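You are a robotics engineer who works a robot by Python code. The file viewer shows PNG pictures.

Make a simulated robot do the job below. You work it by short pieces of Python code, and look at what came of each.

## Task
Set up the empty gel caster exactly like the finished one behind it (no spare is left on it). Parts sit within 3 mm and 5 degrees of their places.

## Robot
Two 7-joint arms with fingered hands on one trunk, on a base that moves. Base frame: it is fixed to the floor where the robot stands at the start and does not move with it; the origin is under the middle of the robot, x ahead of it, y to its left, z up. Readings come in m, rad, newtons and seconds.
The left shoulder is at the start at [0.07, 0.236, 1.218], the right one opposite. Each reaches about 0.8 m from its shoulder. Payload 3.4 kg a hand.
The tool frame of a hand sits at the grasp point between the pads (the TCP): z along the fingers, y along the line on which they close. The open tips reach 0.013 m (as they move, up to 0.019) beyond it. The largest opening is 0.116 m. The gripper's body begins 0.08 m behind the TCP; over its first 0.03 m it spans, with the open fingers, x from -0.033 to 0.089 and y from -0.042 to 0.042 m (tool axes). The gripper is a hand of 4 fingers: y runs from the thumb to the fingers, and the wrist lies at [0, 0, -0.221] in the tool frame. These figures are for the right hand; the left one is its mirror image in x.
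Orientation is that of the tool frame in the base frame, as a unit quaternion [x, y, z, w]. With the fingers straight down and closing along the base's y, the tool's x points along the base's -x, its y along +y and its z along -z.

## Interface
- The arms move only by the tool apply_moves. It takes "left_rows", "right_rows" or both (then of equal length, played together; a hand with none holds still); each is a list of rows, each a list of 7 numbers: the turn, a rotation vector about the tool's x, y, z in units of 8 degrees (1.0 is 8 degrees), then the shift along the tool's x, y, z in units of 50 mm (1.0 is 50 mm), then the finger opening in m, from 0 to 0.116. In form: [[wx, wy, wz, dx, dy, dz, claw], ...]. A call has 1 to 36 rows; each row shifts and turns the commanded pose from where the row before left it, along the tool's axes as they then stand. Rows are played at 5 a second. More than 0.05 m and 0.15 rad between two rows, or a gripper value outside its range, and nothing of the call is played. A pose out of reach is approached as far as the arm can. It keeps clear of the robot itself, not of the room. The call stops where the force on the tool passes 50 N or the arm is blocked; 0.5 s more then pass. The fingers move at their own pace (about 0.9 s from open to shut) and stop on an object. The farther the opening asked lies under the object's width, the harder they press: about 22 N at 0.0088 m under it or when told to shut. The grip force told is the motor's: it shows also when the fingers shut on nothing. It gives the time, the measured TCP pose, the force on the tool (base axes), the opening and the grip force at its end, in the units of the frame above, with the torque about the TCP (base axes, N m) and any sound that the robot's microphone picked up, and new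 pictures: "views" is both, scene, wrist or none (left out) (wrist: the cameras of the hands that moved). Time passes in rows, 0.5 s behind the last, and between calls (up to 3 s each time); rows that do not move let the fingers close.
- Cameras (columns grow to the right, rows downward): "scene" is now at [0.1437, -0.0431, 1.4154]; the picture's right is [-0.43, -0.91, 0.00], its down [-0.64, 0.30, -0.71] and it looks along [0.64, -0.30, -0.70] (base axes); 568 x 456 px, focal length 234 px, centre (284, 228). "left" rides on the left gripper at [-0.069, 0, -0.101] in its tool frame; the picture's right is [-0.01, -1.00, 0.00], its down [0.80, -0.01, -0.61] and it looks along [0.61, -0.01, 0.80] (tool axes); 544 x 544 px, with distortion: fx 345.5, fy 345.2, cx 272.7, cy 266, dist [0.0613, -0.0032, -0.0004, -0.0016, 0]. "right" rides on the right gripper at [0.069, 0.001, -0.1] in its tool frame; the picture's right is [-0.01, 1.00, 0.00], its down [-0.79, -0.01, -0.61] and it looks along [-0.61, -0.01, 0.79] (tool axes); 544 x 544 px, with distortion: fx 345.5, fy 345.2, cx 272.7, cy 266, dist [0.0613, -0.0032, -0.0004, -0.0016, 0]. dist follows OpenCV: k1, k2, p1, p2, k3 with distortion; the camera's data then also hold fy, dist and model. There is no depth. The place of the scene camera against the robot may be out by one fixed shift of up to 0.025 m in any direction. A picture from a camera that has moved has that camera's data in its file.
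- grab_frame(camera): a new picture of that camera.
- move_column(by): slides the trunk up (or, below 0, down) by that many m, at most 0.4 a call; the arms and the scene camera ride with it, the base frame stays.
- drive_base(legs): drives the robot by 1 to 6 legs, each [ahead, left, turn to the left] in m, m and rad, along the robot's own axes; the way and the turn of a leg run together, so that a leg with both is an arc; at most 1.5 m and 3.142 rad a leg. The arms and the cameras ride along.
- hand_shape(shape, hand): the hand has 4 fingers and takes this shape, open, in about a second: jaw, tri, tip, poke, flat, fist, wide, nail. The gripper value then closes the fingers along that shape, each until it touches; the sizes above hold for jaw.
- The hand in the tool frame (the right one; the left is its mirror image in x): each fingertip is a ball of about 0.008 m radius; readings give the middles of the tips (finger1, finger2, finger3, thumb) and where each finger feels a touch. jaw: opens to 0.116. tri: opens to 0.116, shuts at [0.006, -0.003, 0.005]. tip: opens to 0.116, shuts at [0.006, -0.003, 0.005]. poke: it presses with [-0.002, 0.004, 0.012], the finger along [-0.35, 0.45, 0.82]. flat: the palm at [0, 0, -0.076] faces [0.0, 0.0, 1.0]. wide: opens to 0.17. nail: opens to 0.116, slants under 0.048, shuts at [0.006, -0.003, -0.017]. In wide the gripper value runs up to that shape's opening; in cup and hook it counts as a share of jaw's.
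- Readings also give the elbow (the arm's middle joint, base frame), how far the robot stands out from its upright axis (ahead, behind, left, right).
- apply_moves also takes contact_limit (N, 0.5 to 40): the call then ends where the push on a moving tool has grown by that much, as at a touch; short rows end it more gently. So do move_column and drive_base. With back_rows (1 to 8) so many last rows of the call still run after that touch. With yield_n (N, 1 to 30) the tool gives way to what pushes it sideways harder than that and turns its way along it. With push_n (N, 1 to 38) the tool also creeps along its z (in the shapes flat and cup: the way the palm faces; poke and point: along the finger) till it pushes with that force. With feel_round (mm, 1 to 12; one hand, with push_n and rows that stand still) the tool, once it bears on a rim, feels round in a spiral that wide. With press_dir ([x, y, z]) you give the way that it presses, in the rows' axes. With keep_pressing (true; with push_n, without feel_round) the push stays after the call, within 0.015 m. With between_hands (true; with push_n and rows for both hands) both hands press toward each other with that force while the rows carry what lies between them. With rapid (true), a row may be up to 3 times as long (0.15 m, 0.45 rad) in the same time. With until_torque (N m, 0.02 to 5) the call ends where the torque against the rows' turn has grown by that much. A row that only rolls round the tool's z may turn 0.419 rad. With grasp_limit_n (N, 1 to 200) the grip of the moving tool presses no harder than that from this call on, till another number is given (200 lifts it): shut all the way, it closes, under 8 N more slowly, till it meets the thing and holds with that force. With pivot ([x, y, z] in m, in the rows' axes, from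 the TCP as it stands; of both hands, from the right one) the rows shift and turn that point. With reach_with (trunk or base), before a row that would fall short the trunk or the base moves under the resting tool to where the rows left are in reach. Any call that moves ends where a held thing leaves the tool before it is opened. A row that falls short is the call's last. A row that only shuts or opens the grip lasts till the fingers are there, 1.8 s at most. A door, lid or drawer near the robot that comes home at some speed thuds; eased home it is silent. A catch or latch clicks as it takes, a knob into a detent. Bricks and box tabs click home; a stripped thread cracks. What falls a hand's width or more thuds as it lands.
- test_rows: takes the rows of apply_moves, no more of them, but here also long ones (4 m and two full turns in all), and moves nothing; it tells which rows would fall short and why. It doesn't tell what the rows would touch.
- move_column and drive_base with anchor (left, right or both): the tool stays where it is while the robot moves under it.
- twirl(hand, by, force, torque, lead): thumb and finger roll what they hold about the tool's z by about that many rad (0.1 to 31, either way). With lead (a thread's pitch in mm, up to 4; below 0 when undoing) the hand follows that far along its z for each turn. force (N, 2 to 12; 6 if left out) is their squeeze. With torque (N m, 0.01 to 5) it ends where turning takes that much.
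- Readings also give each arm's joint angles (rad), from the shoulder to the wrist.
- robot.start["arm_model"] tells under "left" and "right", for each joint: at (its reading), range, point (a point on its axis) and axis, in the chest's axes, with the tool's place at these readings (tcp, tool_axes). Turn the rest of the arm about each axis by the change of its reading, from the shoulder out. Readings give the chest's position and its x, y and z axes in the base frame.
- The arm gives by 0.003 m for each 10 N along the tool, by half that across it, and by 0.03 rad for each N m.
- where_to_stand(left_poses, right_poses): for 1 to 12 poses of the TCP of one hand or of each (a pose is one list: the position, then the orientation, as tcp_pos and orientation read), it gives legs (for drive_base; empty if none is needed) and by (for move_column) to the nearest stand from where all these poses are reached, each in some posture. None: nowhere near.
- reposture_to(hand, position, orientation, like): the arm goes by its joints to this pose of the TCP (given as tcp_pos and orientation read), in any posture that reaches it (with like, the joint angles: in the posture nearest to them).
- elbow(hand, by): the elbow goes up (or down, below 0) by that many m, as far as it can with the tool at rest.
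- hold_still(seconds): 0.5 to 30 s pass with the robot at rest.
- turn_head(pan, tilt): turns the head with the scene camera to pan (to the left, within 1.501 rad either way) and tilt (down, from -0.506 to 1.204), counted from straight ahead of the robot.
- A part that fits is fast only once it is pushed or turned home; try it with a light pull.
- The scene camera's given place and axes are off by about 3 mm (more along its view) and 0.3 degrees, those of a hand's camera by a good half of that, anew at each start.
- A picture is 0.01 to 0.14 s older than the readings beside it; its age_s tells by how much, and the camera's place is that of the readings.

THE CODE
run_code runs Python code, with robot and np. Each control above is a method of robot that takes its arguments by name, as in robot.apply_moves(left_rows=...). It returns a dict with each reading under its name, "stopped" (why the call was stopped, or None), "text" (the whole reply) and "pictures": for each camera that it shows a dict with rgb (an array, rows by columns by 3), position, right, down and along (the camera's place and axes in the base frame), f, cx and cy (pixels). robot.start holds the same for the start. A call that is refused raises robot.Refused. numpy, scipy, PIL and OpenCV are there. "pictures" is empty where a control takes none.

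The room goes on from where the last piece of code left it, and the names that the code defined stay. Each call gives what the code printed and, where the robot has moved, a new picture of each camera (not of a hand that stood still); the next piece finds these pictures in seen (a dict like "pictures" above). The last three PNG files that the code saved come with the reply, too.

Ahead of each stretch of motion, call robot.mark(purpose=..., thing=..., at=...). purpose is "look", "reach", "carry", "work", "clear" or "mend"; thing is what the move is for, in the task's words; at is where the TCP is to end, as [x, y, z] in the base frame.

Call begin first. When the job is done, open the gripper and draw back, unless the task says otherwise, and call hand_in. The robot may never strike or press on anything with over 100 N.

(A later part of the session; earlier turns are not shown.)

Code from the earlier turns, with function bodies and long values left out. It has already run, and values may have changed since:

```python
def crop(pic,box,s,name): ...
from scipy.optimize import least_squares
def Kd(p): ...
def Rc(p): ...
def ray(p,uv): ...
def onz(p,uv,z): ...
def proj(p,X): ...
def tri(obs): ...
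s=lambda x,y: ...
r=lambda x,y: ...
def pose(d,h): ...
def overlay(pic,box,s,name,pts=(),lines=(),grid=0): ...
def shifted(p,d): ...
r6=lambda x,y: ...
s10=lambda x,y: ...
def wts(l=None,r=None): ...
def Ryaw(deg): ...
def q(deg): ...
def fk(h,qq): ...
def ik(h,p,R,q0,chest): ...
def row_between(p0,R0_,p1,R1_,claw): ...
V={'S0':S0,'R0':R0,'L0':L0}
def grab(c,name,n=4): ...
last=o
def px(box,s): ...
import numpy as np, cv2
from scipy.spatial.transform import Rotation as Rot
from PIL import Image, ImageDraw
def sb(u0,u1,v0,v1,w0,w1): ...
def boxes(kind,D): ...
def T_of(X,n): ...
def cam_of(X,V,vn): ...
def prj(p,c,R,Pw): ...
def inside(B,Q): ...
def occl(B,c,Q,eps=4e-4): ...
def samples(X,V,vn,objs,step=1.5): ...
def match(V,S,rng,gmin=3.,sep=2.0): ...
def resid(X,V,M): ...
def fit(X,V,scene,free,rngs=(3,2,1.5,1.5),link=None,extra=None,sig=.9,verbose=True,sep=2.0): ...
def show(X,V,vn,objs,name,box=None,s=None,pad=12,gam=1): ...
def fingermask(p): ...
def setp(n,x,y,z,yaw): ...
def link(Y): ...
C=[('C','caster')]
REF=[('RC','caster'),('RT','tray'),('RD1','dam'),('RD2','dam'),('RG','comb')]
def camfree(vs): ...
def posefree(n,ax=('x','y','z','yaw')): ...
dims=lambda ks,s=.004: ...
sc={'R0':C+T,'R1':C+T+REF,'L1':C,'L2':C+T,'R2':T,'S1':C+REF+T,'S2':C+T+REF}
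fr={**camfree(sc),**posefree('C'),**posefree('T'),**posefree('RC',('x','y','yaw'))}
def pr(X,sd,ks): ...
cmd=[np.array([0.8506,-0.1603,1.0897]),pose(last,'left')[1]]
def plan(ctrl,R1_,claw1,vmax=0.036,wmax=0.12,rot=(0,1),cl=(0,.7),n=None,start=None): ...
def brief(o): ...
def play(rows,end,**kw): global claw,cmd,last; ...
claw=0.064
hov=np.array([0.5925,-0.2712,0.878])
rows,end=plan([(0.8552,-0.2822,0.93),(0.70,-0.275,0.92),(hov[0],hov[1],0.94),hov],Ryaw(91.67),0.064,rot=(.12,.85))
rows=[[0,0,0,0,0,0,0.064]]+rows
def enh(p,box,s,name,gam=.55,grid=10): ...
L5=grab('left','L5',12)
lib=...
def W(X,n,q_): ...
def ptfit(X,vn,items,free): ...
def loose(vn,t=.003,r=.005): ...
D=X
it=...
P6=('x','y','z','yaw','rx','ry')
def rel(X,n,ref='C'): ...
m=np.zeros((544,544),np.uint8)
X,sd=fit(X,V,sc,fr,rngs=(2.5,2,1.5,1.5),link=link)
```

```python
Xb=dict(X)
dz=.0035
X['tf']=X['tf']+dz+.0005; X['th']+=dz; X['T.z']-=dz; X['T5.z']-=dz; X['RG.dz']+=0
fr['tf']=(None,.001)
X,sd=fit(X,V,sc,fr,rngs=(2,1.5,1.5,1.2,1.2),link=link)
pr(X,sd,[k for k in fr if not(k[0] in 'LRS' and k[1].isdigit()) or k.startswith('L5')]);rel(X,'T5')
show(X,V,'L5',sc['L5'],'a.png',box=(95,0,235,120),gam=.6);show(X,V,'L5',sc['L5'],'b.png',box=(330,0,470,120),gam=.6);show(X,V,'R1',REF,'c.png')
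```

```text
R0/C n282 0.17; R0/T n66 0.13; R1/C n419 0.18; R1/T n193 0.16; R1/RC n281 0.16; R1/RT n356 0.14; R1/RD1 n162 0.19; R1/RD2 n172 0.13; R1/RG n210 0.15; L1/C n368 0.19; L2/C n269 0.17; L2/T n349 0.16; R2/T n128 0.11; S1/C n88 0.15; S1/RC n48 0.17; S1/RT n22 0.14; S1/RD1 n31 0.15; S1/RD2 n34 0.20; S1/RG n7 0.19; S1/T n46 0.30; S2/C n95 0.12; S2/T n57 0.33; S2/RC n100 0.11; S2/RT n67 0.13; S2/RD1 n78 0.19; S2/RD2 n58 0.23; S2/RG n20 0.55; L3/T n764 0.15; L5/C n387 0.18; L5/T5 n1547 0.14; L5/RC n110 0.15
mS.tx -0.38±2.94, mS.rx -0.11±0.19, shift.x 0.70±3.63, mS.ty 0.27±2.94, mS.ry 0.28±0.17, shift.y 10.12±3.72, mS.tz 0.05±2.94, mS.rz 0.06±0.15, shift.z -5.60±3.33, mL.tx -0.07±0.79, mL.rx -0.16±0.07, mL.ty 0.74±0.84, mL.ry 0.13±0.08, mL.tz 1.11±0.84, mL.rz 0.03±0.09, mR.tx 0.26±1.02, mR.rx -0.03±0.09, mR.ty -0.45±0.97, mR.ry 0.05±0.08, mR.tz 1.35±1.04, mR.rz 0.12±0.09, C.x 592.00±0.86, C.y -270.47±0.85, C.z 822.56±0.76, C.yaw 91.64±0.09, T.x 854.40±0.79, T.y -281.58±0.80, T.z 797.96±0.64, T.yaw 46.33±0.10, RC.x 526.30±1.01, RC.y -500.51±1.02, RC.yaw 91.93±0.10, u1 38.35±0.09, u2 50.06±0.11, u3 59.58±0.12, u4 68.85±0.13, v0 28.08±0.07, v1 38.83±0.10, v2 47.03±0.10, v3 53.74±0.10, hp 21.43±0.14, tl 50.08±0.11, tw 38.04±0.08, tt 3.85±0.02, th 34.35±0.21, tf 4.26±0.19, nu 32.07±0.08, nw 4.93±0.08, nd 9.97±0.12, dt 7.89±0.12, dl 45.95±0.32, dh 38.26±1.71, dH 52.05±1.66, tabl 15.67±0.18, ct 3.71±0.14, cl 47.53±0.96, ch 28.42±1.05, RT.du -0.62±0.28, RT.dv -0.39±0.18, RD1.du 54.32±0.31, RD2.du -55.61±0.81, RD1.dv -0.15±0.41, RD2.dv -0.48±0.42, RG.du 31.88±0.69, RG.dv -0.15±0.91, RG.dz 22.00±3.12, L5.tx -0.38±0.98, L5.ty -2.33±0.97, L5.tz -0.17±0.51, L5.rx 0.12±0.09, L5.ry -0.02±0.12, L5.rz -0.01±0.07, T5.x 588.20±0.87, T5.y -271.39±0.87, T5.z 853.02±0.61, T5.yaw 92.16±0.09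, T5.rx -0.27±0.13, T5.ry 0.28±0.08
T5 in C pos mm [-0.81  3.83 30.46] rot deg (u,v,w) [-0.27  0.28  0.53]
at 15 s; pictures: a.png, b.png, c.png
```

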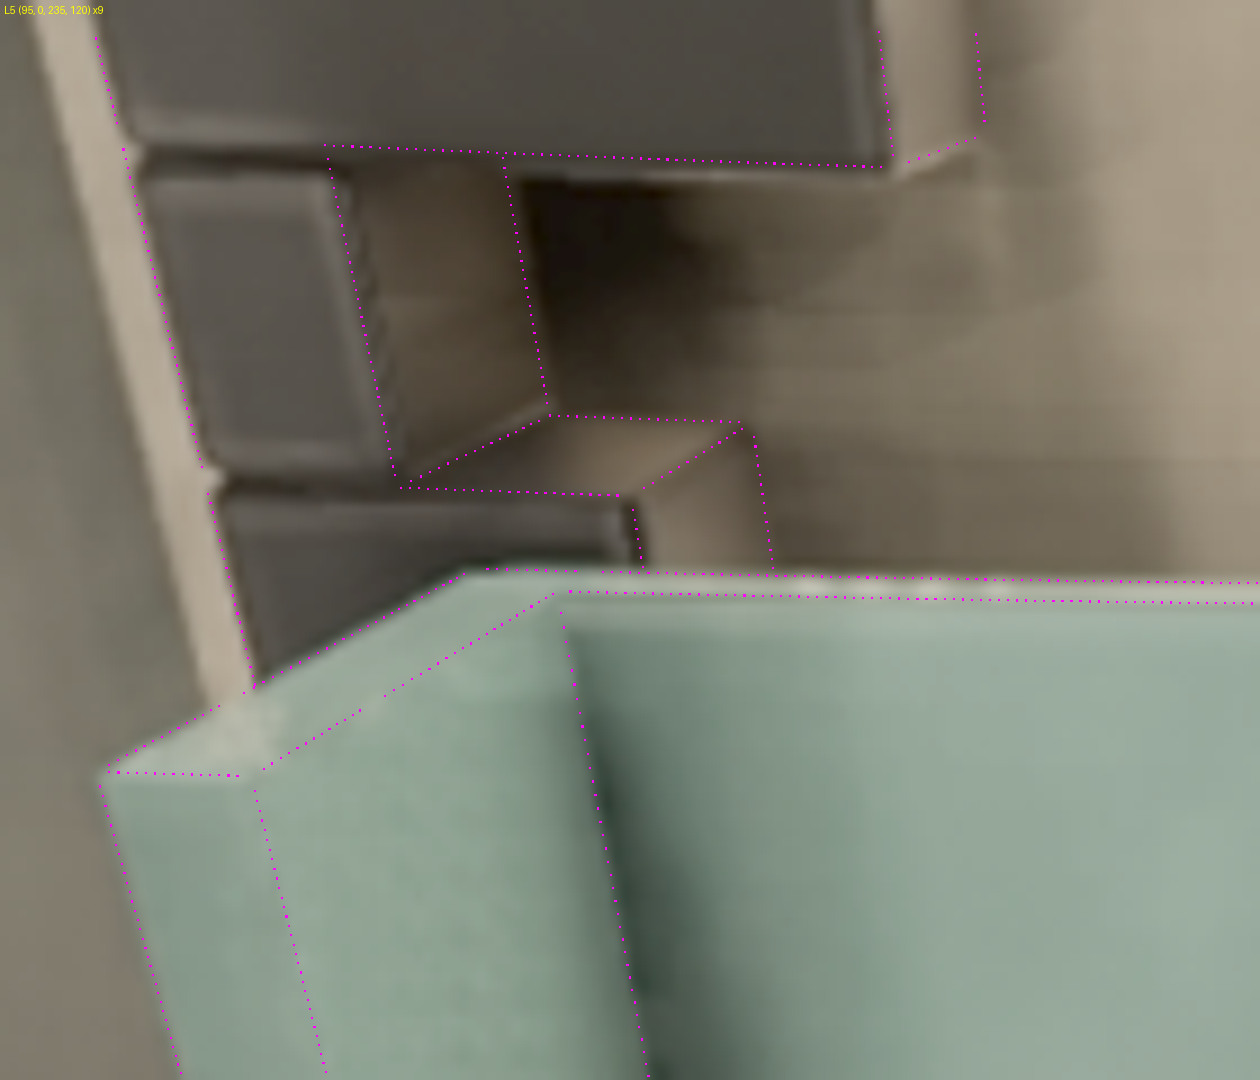

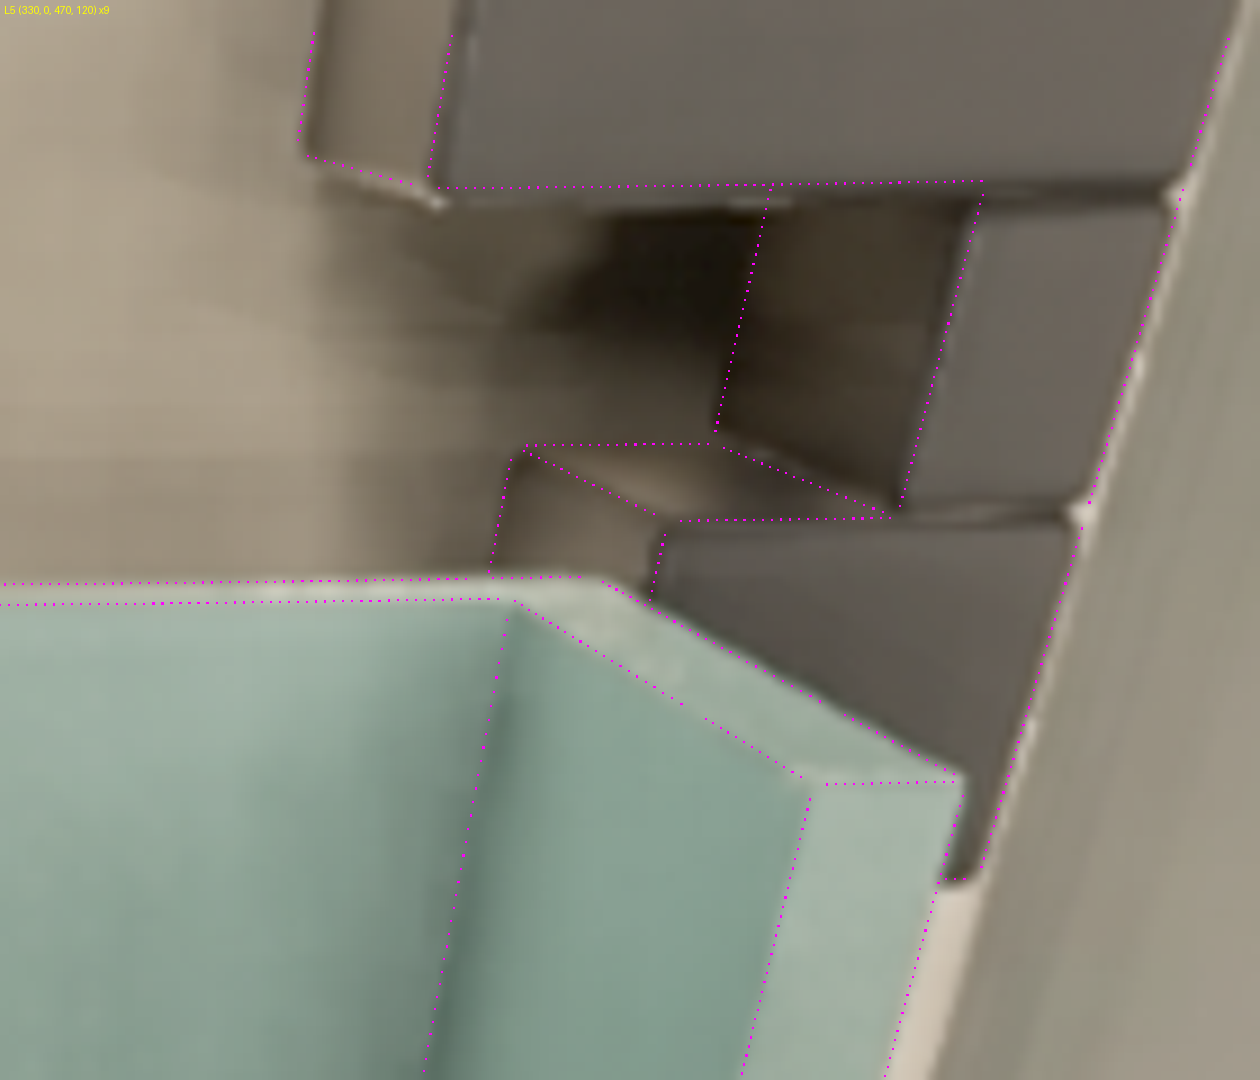

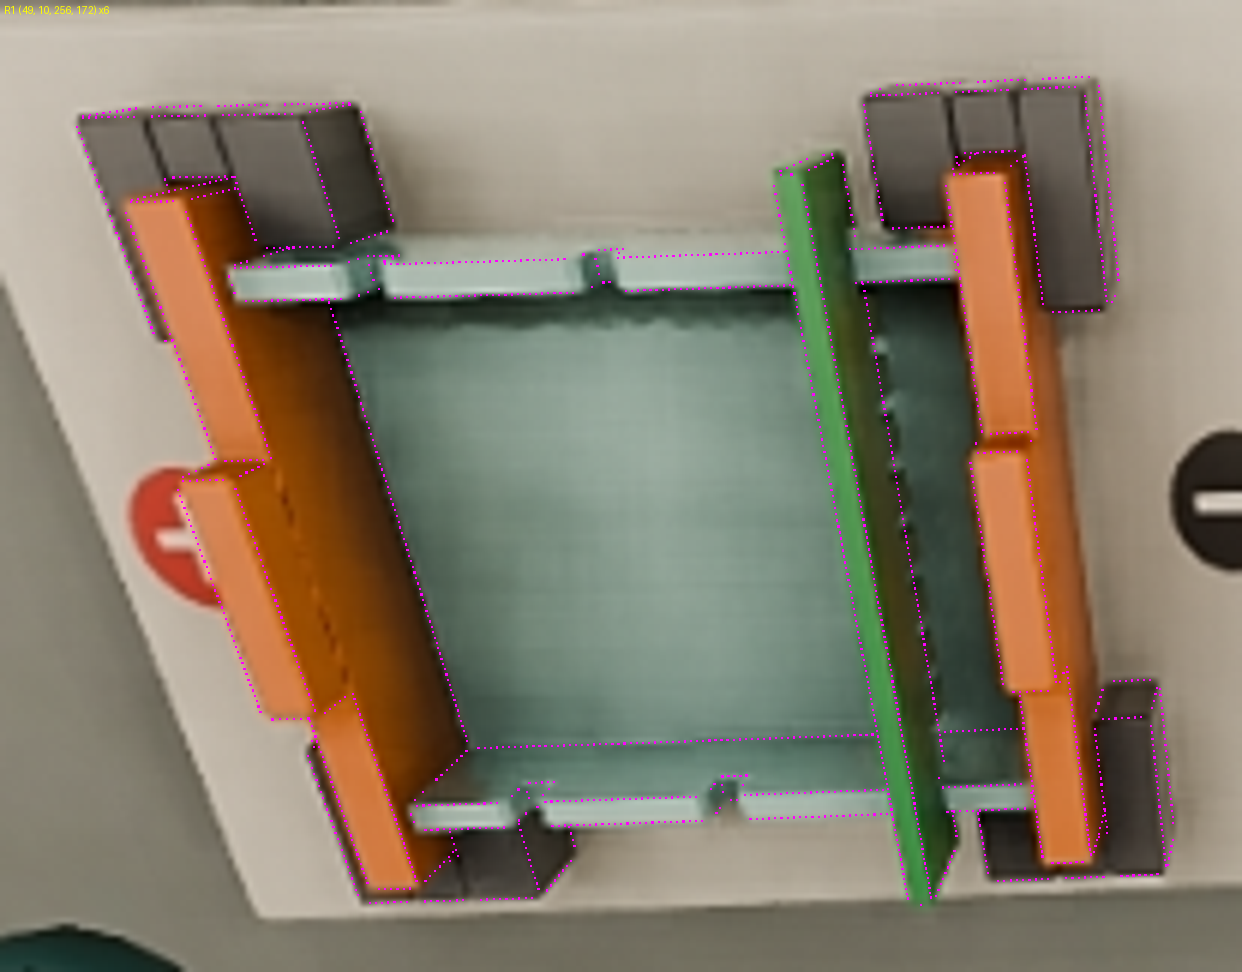

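```python
def corr(X,n,des,ref='C',gain_r=(1,1,1),ptcp=None):
    t,R=T_of(X,n);tc,Rc_=T_of(X,ref);td=tc+Rc_@np.array(des)
    w=Rot.from_matrix(Rc_.T@R).as_rotvec()*np.array(gain_r); dR=Rot.from_rotvec(-Rc_@w).as_matrix()
    pa=pose(last,'left')[0] if ptcp is None else ptcp
    dp=td+dR@(pa-t)-pa; print('shift mm',(dp*1000).round(2),'turn deg',np.rad2deg(-Rc_@w).round(2))
    return cmd[0]+dp,dR@cmd[1]
p1,R1_=corr(X,'T5',(-0.0001,0,0.025))
rows,end=plan([(p1[0],p1[1],p1[2]+0.002),p1],R1_,claw,n=3)
robot.mark(purpose="carry",thing="gel tray",at=[0.592,-0.271,0.847])
o=play(rows,end)
L6=grab('left','L6',10); L6['mask']=L5['mask']; print(L6['position'],L6['position']-L5['position'])
def carry_over(X,old,new,vo,vn):
    """same pose in the camera as before"""
    X=dict(X)
    for a in 'xyz':
        X[vn+'.t'+a]=X.get(vo+'.t'+a,0);X[vn+'.r'+a]=X.get(vo+'.r'+a,0)
    return reattach(X,old,new,vo,vn)
def reattach(X,old,new,vo,vn):
    X=dict(X);c0,Ra=cam_of(X,V,vo);c1,Rb=cam_of(X,V,vn);t,R=T_of(X,old)
    t1=c1+Rb@Ra.T@(t-c0);e=Rot.from_matrix(Rb@Ra.T@R).as_euler('ZYX')
    X.update({new+'.x':t1[0],new+'.y':t1[1],new+'.z':t1[2],new+'.yaw':e[0],new+'.ry':e[1],new+'.rx':e[2]});return X
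X=carry_over(X,'T5','T6','L5','L6')
objs=C+[('T6','tray'),('RC','caster')]
def fit_held(X,vn,objs,held,rngs=(5,3,2,1.5),t=.002,r=.003):
    # camera against the fixed things (held part riding on the camera), then everything
    c0,Ra=cam_of(X,V,vn);t0,R0_=T_of(X,held);tl_,Rl=Ra.T@(t0-c0),Ra.T@R0_
    def lk(Y):
        c,R=cam_of(Y,V,vn);t1=c+R@tl_;e=Rot.from_matrix(R@Rl).as_euler('ZYX')
        Y.update({held+'.x':t1[0],held+'.y':t1[1],held+'.z':t1[2],held+'.yaw':e[0],held+'.ry':e[1],held+'.rx':e[2]})
    X,_=fit(X,V,{vn:objs},loose(vn,t,r),rngs=rngs,link=lk); rel(X,held)
    return X
X=fit_held(X,'L6',objs,'T6')
X,sd=fit(X,V,{'L6':objs},{**loose('L6',.002,.003),**posefree('T6',P6)},rngs=(2,1.5,1.2));rel(X,'T6');pr(X,sd,list(loose('L6')))
show(X,V,'L6',objs,'a.png',box=(80,0,490,240),gam=.6);show(X,V,'L6',objs,'b.png',box=(110,230,420,445),gam=.6)
```

```text
shift mm [ 3.92  0.7  -5.47] turn deg [ 0.27  0.28 -0.53]
t 15.5 stopped None | tcp [ 0.5951 -0.2693  0.8732] cmd [ 0.5964 -0.2705  0.8725] | rot err(deg,base) [-0.27  0.05  0.15]
  F [0.7, -0.4, -0.7] T [0.04, 0.04, 0.03] gap 0.0693 grip 13.0 q [1.484, 0.127, -1.932, 2.126, -1.847, 1.304, 2.075] elbow [0.7051, 0.0008, 1.1822]
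  left_fingertips: [[-0.0188, 0.0445, 0.005], [0.0192, 0.044, 0.0053], [0.0185, -0.043, 0.0051], [-0.0188, -0.0417, 0.0046]]
  left_touch: [[-0.0187, 0.0393, 0.0038], [0.019, 0.0375, 0.0041], [0.0188, -0.0384, 0.0037], [-0.0196, -0.037, 0.0042]]
  left joints allow a turn about the tool's z of: [5.061, -1.396]
  robot x, y, heading: [0.3614, -0.2411, -0.004]
  chest position: [0.3631, -0.2439, 1.2164]
[ 0.5927 -0.2018  0.9742] [ 0.0072 -0.0013 -0.0033]
L6/C n339 0.29; L6/T6 n750 0.60; L6/RC n112 0.31
T6 in C pos mm [-0.28 -0.8  26.01] rot deg (u,v,w) [ 0.37 -0.15 -0.02]
L6/C n343 0.25; L6/T6 n761 0.29; L6/RC n108 0.29
T6 in C pos mm [ 0.19 -0.59 25.21] rot deg (u,v,w) [ 0.6  -1.27  0.19]
L6.tx -0.94±0.29, L6.ty -1.13±0.14, L6.tz -0.84±0.07, L6.rx 0.24±0.04, L6.ry 0.17±0.11, L6.rz -0.08±0.03
at 15 s; pictures: scene, left, a.png, b.png
```

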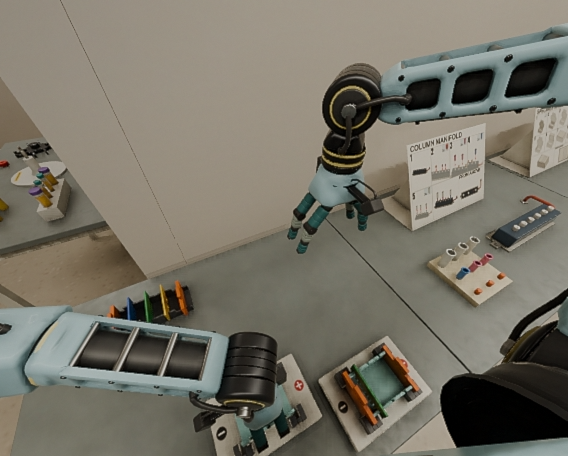

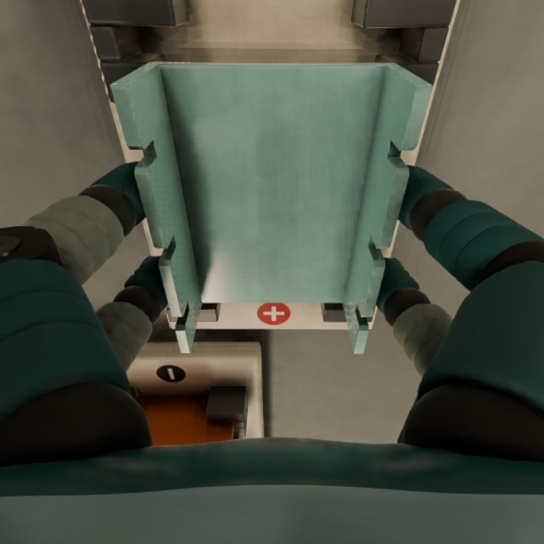

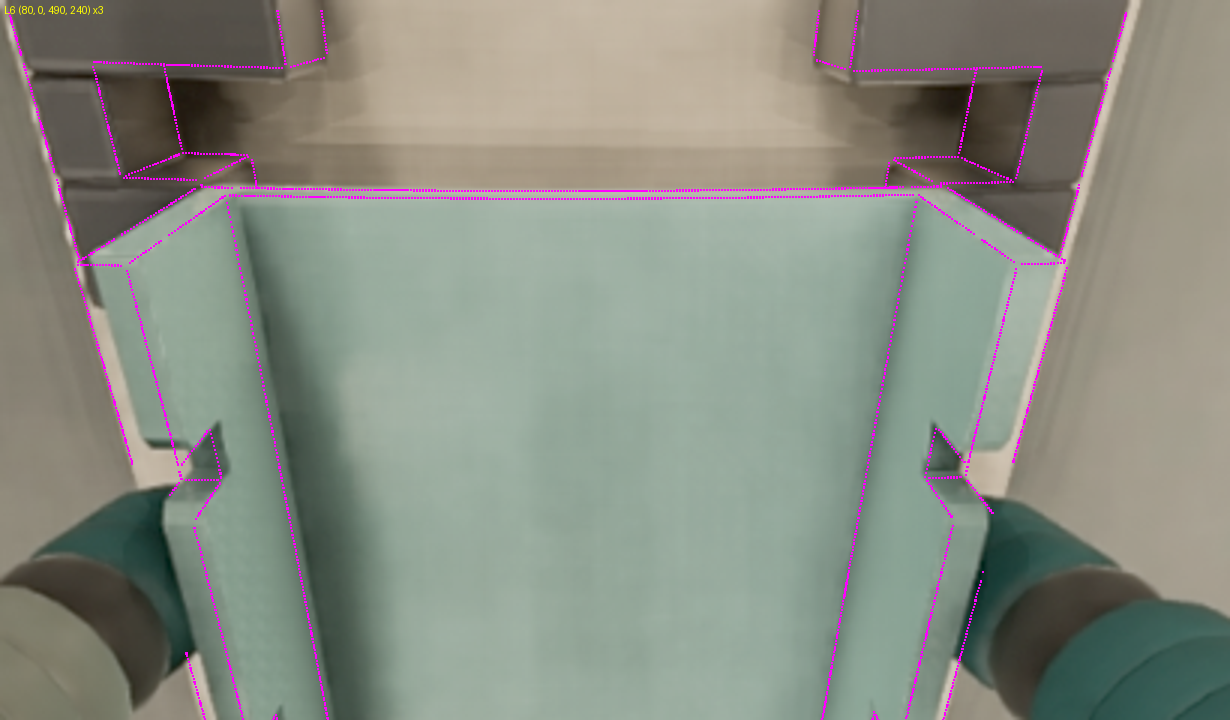

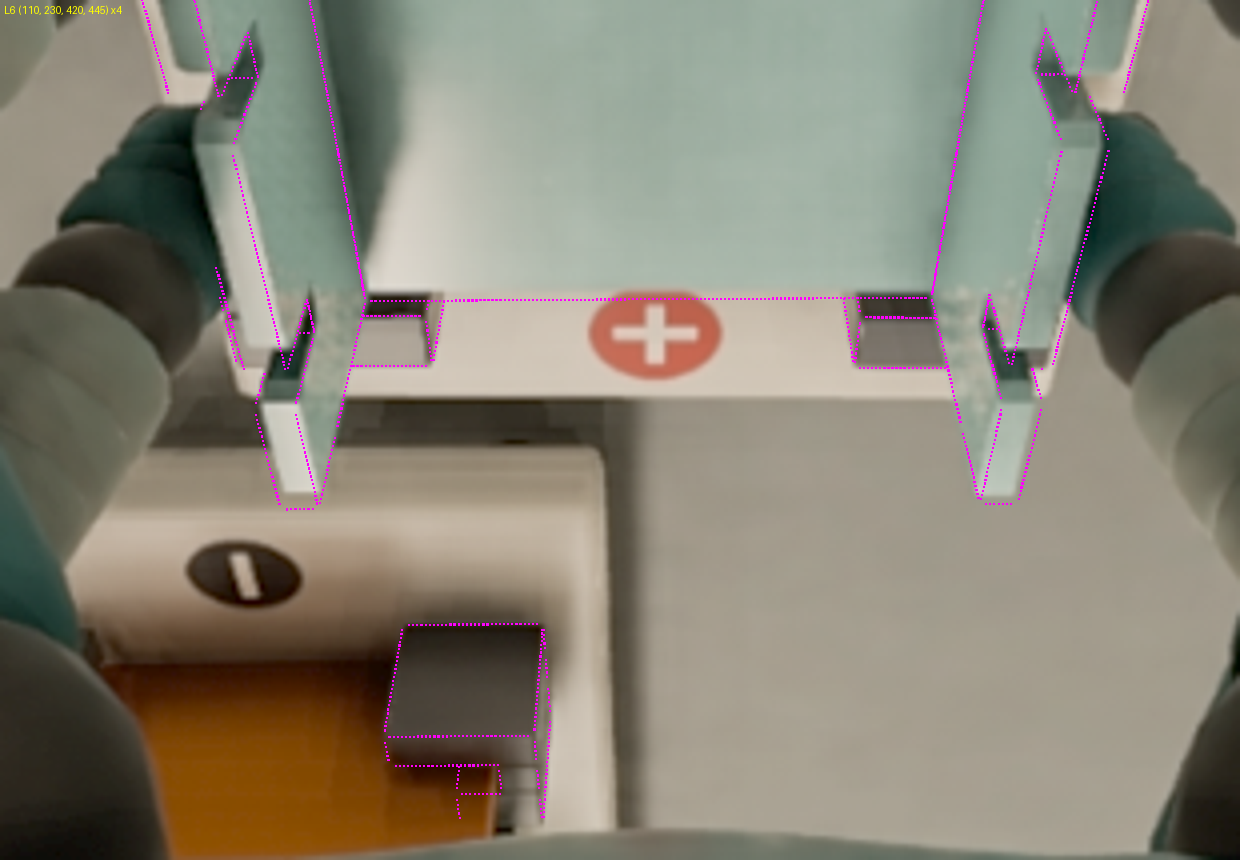

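```python
enh(L6,(80,0,220,120),9,'a.png'); enh(L6,(340,0,480,120),9,'b.png'); enh(L6,(150,270,400,370),6,'c.png')
g=grab('left','L6b',2); print(np.abs(g['f32']-L6['f32']).mean())
```

```text
4.416023171676759
at 15 s; pictures: a.png, b.png, c.png
```

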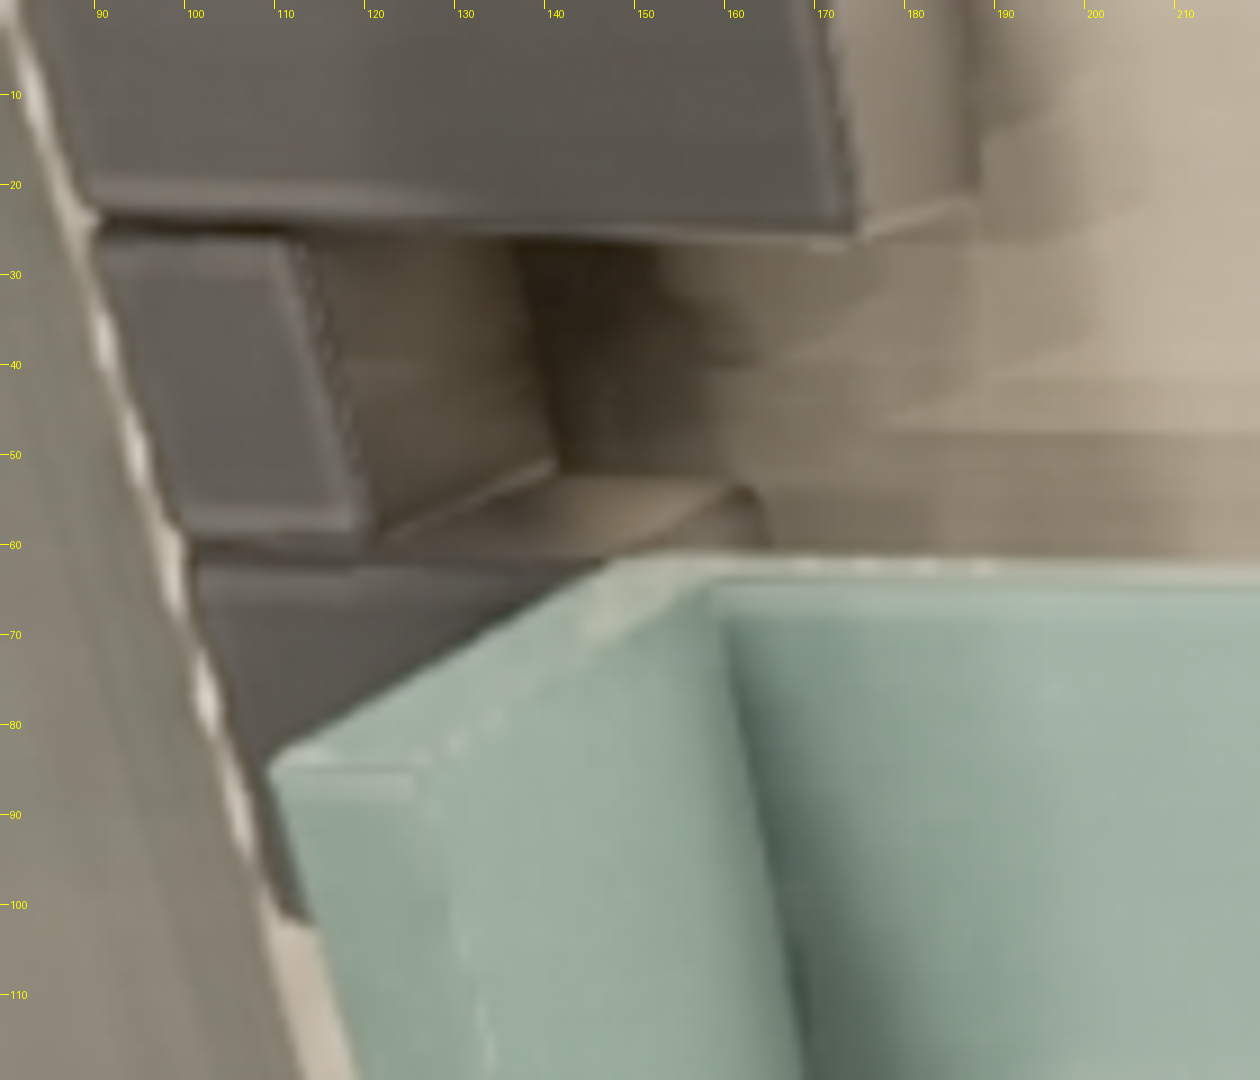

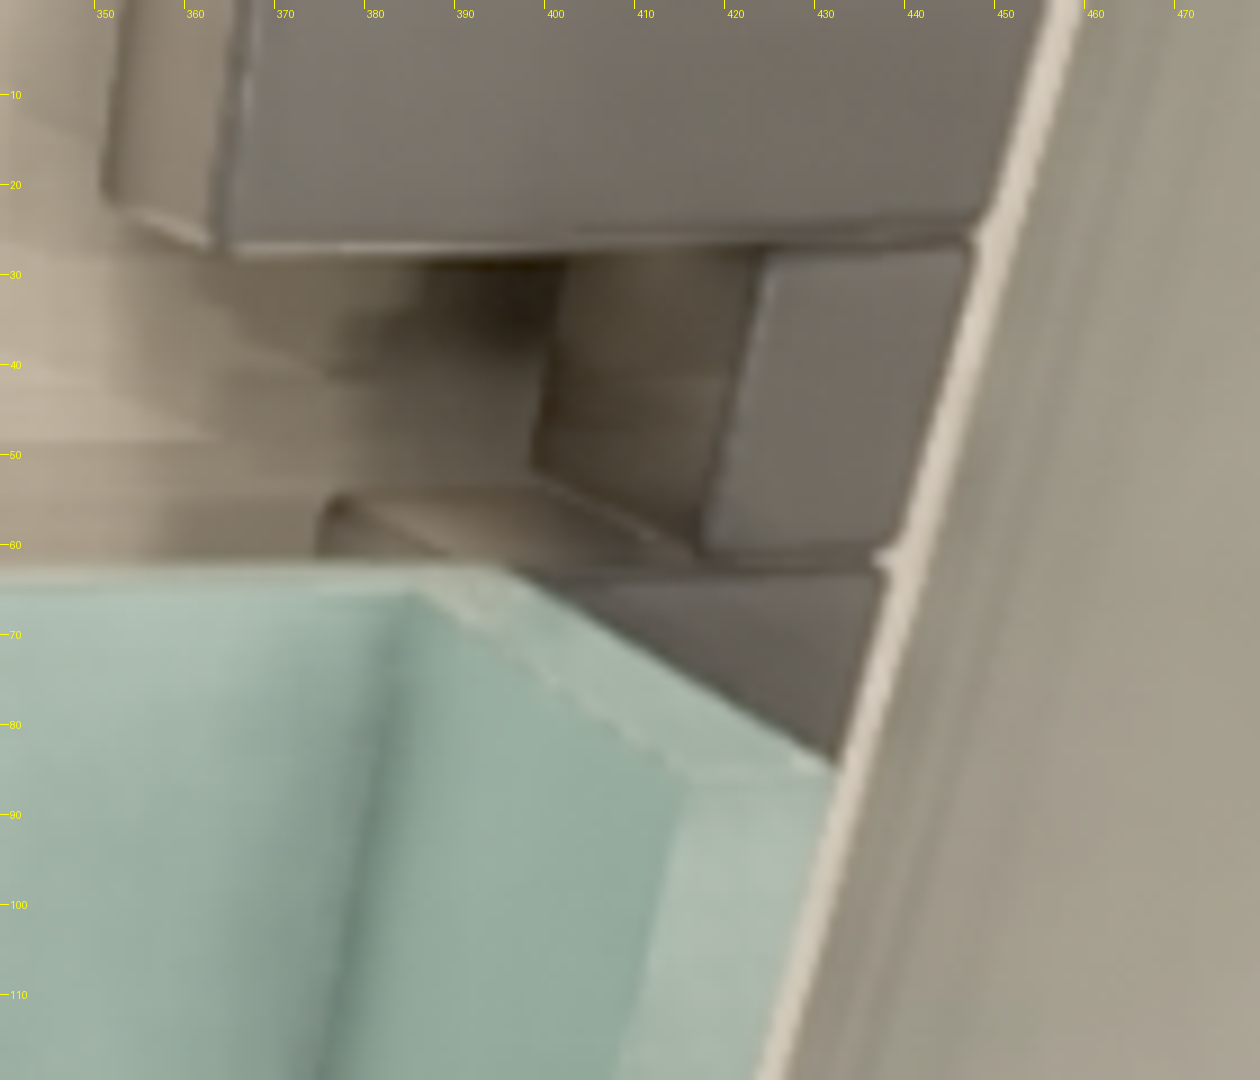

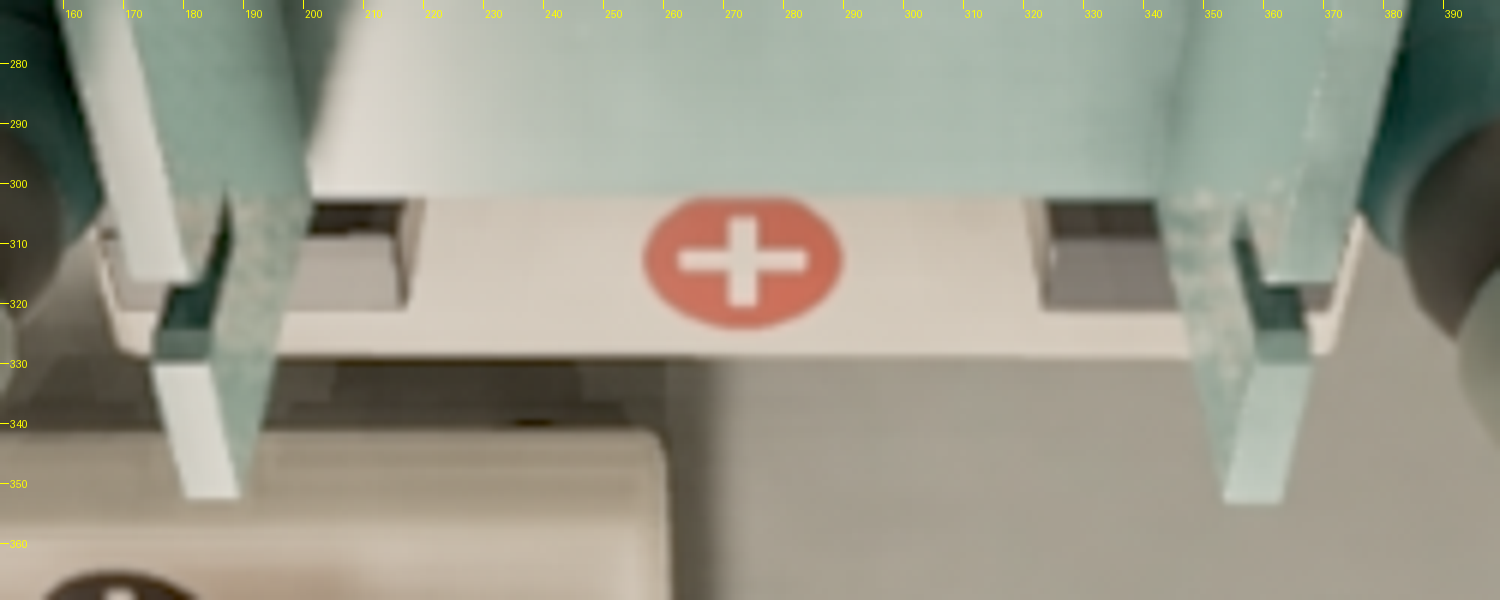

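```python
L7=grab('left','L7',10); L7['mask']=L5['mask']; print(L7['position'],L6['position'])
d=(L7['f32']-L6['f32']); Image.fromarray(np.clip(128+d*3,0,255).astype(np.uint8)).resize((1088,1088)).save('a.png')
enh(L7,(80,0,220,120),9,'b.png'); enh(L7,(150,270,400,370),6,'c.png')
```

```text
[ 0.5927 -0.2018  0.9742] [ 0.5927 -0.2018  0.9742]
at 15 s; pictures: a.png, b.png, c.png
```

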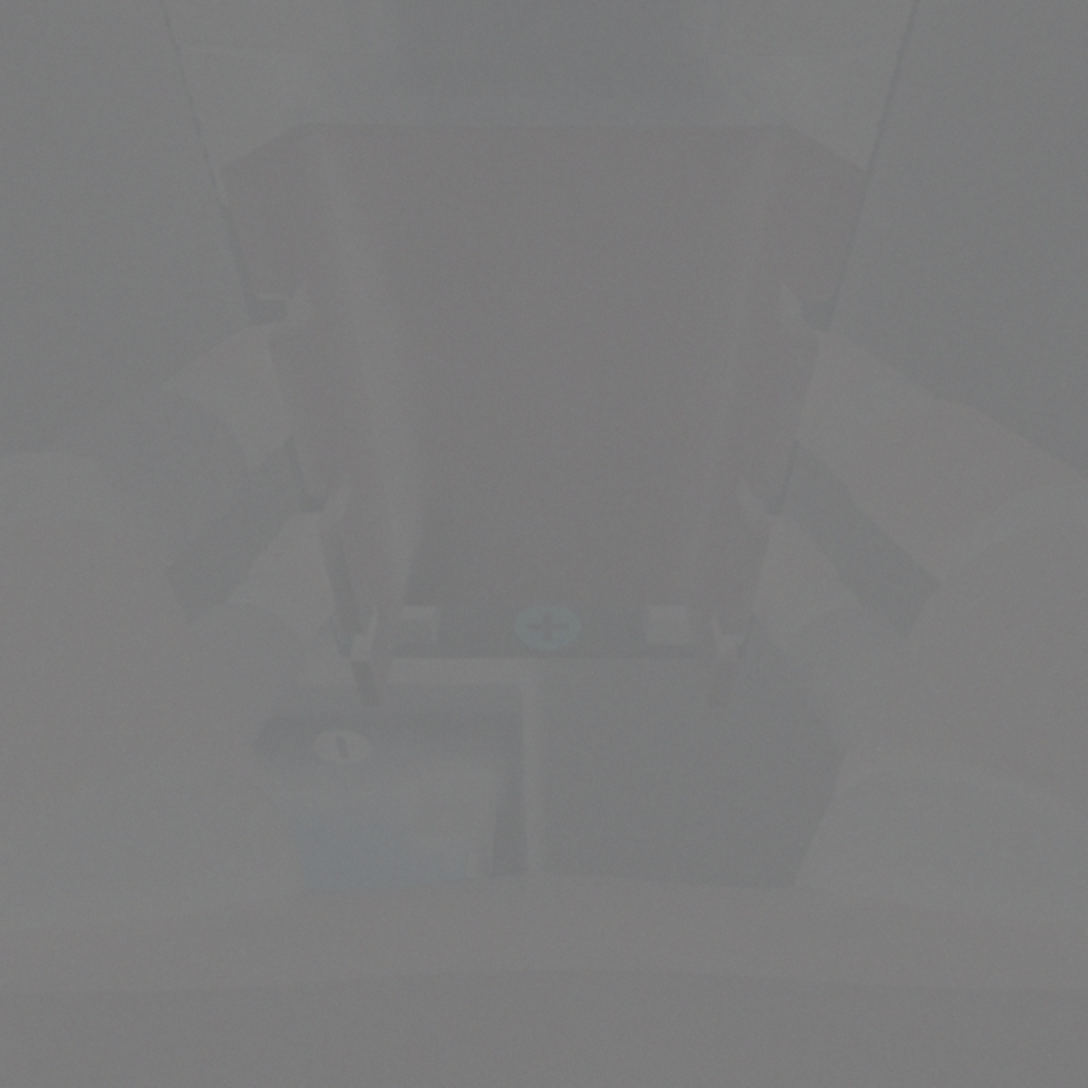

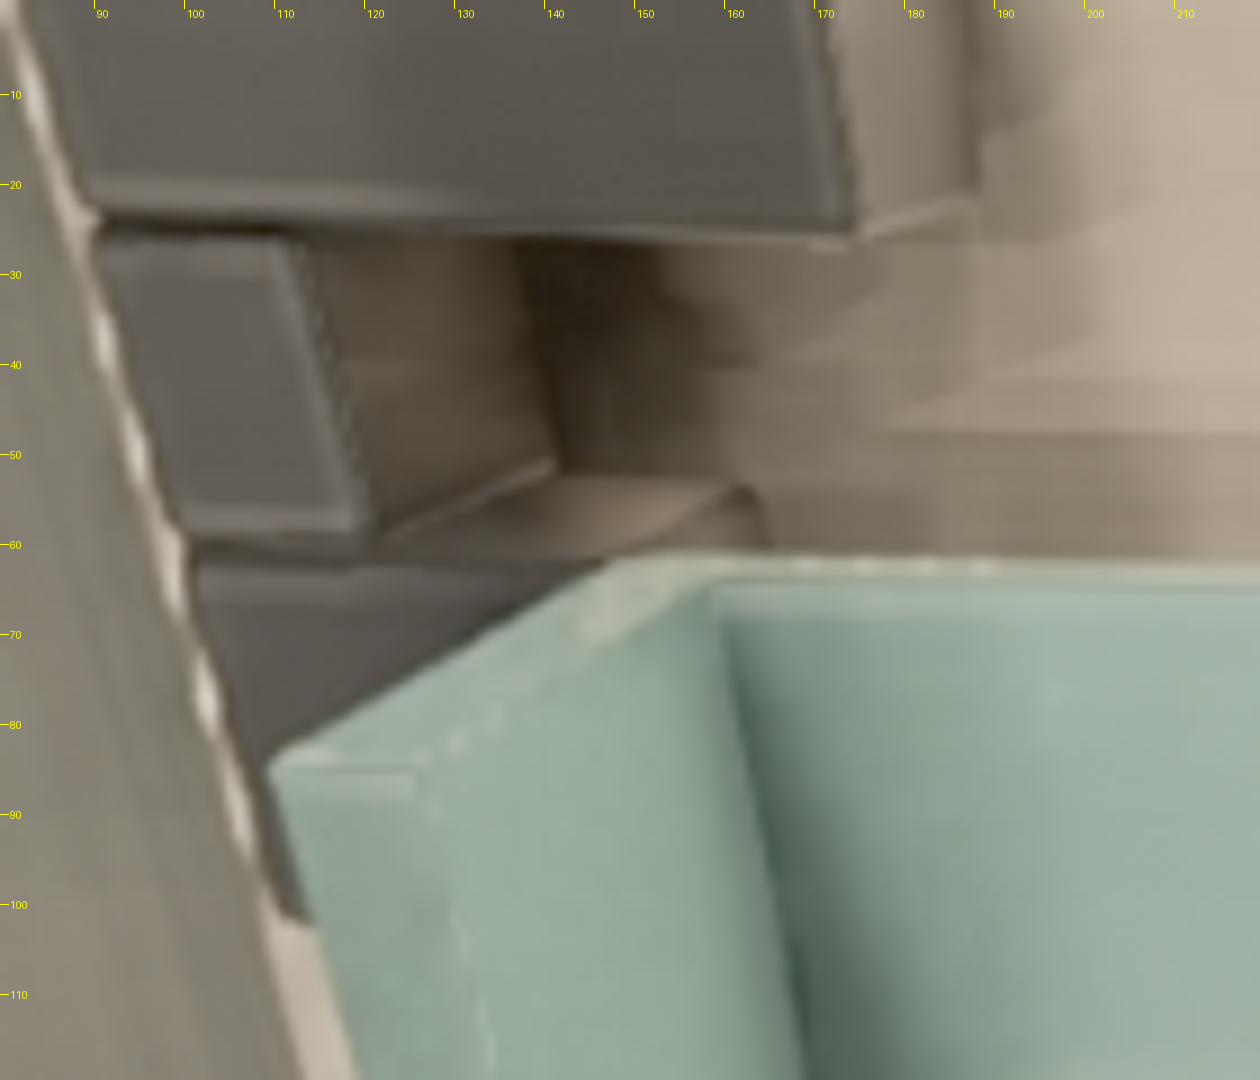

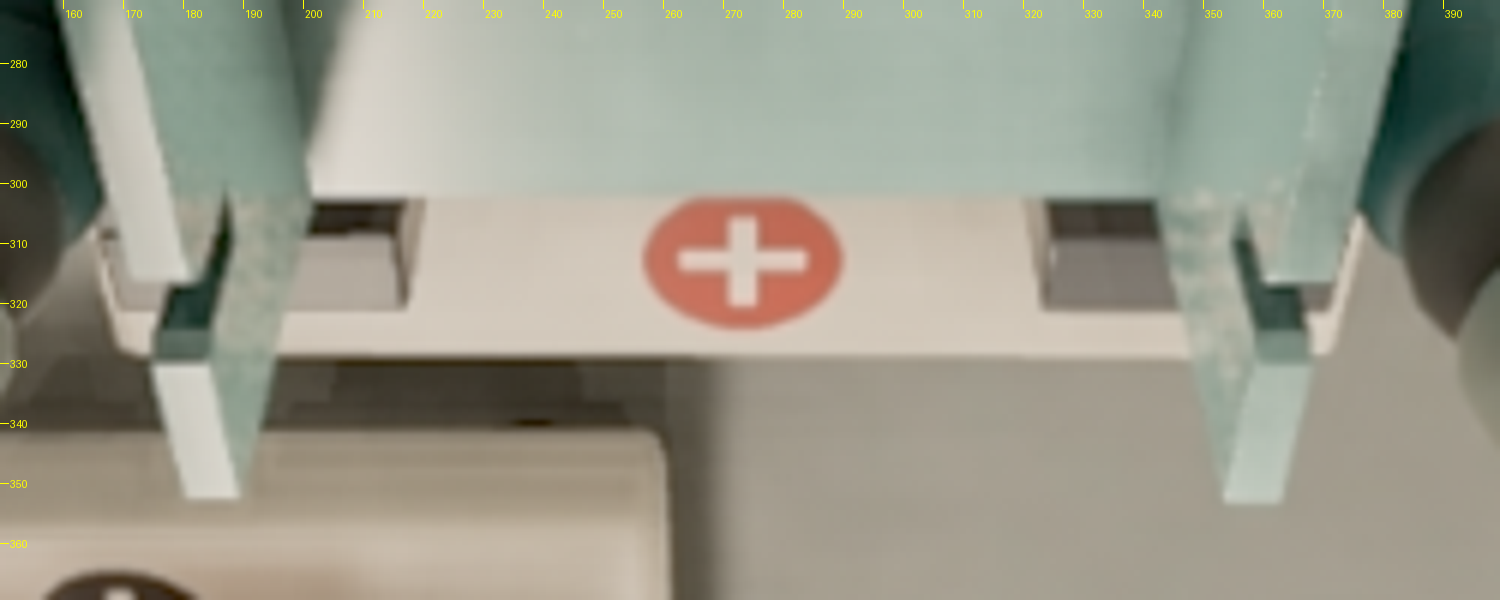

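```python
D=X
it=[('T6',(D['tl'],D['tw'],D['th']),(109,84.2)),('T6',(D['tl'],-D['tw'],D['th']),(433,85)),('T6',(D['tl'],D['tw'],0),(149,61.3)),('T6',(D['tl'],-D['tw'],0),(394.5,62.3)),
('T6',(-D['tl'],D['tw'],D['th']),(180.5,352.3)),('T6',(-D['tl'],-D['tw'],D['th']),(363,353.2)),('T6',(-D['tl'],D['tw']-D['tt'],D['tf']),(201.3,302.2)),('T6',(-D['tl'],-D['tw']+D['tt'],D['tf']),(342,302.5))]
X=ptfit(X,'L6',it,posefree('T6',P6)); rel(X,'T6')
it=[('C',(D['u3'],D['v0'],D['hp']),(174.8,25.7)),('C',(D['u3'],-D['v0'],D['hp']),(363,27.5)),('C',(D['u3'],D['v0'],0),(188,22)),('C',(D['u3'],-D['v0'],0),(351,22.5)),
('C',(D['u2'],D['v1'],0),(163,53)),('C',(D['u2'],-D['v1'],0),(375.5,54.5)),('C',(D['u2'],D['v3'],D['hp']),(99.8,60.3)),('C',(D['u2'],-D['v3'],D['hp']),(439,61.7)),
('C',(D['u3'],D['v3'],D['hp']),(89.3,23.8)),('C',(D['u3'],-D['v3'],D['hp']),(448.5,25.3)),('C',(-D['u4'],D['v0'],D['hp']),(216.3,321.2)),('C',(-D['u4'],-D['v0'],D['hp']),(323.3,321.2)),('C',(D['u1'],D['v3'],D['hp']),(110.5,102))]
Xa=ptfit(X,'L6',it,loose('L6')); 
for k in Xa: pass
c0,Ra=cam_of(X,V,'L6');t0,R0_=T_of(X,'T6');c1,Rb=cam_of(Xa,V,'L6');t1=c1+Rb@Ra.T@(t0-c0);e=Rot.from_matrix(Rb@Ra.T@R0_).as_euler('ZYX')
Xa.update({'T6.x':t1[0],'T6.y':t1[1],'T6.z':t1[2],'T6.yaw':e[0],'T6.ry':e[1],'T6.rx':e[2]}); rel(Xa,'T6')
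V['L6']['f32']=(L6['f32']+L7['f32'])/2; V['L6'].pop('sm',None)
X,sd=fit(Xa,V,{'L6':objs},{**loose('L6',.002,.003),**posefree('T6',P6)},rngs=(2,1.5,1.2));rel(X,'T6');pr(X,sd,list(loose('L6')))
for n,vn in(('T5','L5'),('T6','L6')):
    c,R=cam_of(X,V,vn);t,Ro=T_of(X,n);print(((t-c)@Ro*1000).round(2),Rot.from_matrix(R.T@Ro).as_euler('zyx',degrees=True).round(2))
show(X,V,'L6',objs,'a.png',box=(80,0,490,240),gam=.6);show(X,V,'L6',objs,'b.png',box=(110,230,420,445),gam=.6)
```

```text
pt res px [-0.   0.   0.   0.4  0.5 -0.5 -0.6 -0.5 -0.2  0.5 -0.2 -0.   0.5  0.   0.1  0.1]
T6 in C pos mm [-0.01 -0.89 23.18] rot deg (u,v,w) [ 0.1  -0.78  0.02]
pt res px [ 0.9  0.  -0.7 -0.6  1.1 -0.8 -0.9 -0.3  0.7  0.6  0.1  0.3 -0.6  0.8 -0.5  1.2 -1.  -1.   0.4 -0.4  1.5  0.  -0.7  0.3  0.3  0.2]
T6 in C pos mm [ 0.87 -0.87 23.61] rot deg (u,v,w) [-0.05 -0.54  0.07]
L6/C n478 0.23; L6/T6 n1550 0.16; L6/RC n90 0.25
T6 in C pos mm [ 1.07 -0.82 23.44] rot deg (u,v,w) [ 0.19 -0.46  0.03]
L6.tx -1.25±0.27, L6.ty 0.49±0.09, L6.tz -0.81±0.07, L6.rx 0.00±0.04, L6.ry 0.07±0.10, L6.rz -0.05±0.02
[ -66.76    0.02 -124.21] [  89.91    0.11 -142.59]
[ -67.84    0.15 -126.41] [  89.91    0.03 -142.02]
at 15 s; pictures: a.png, b.png
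```

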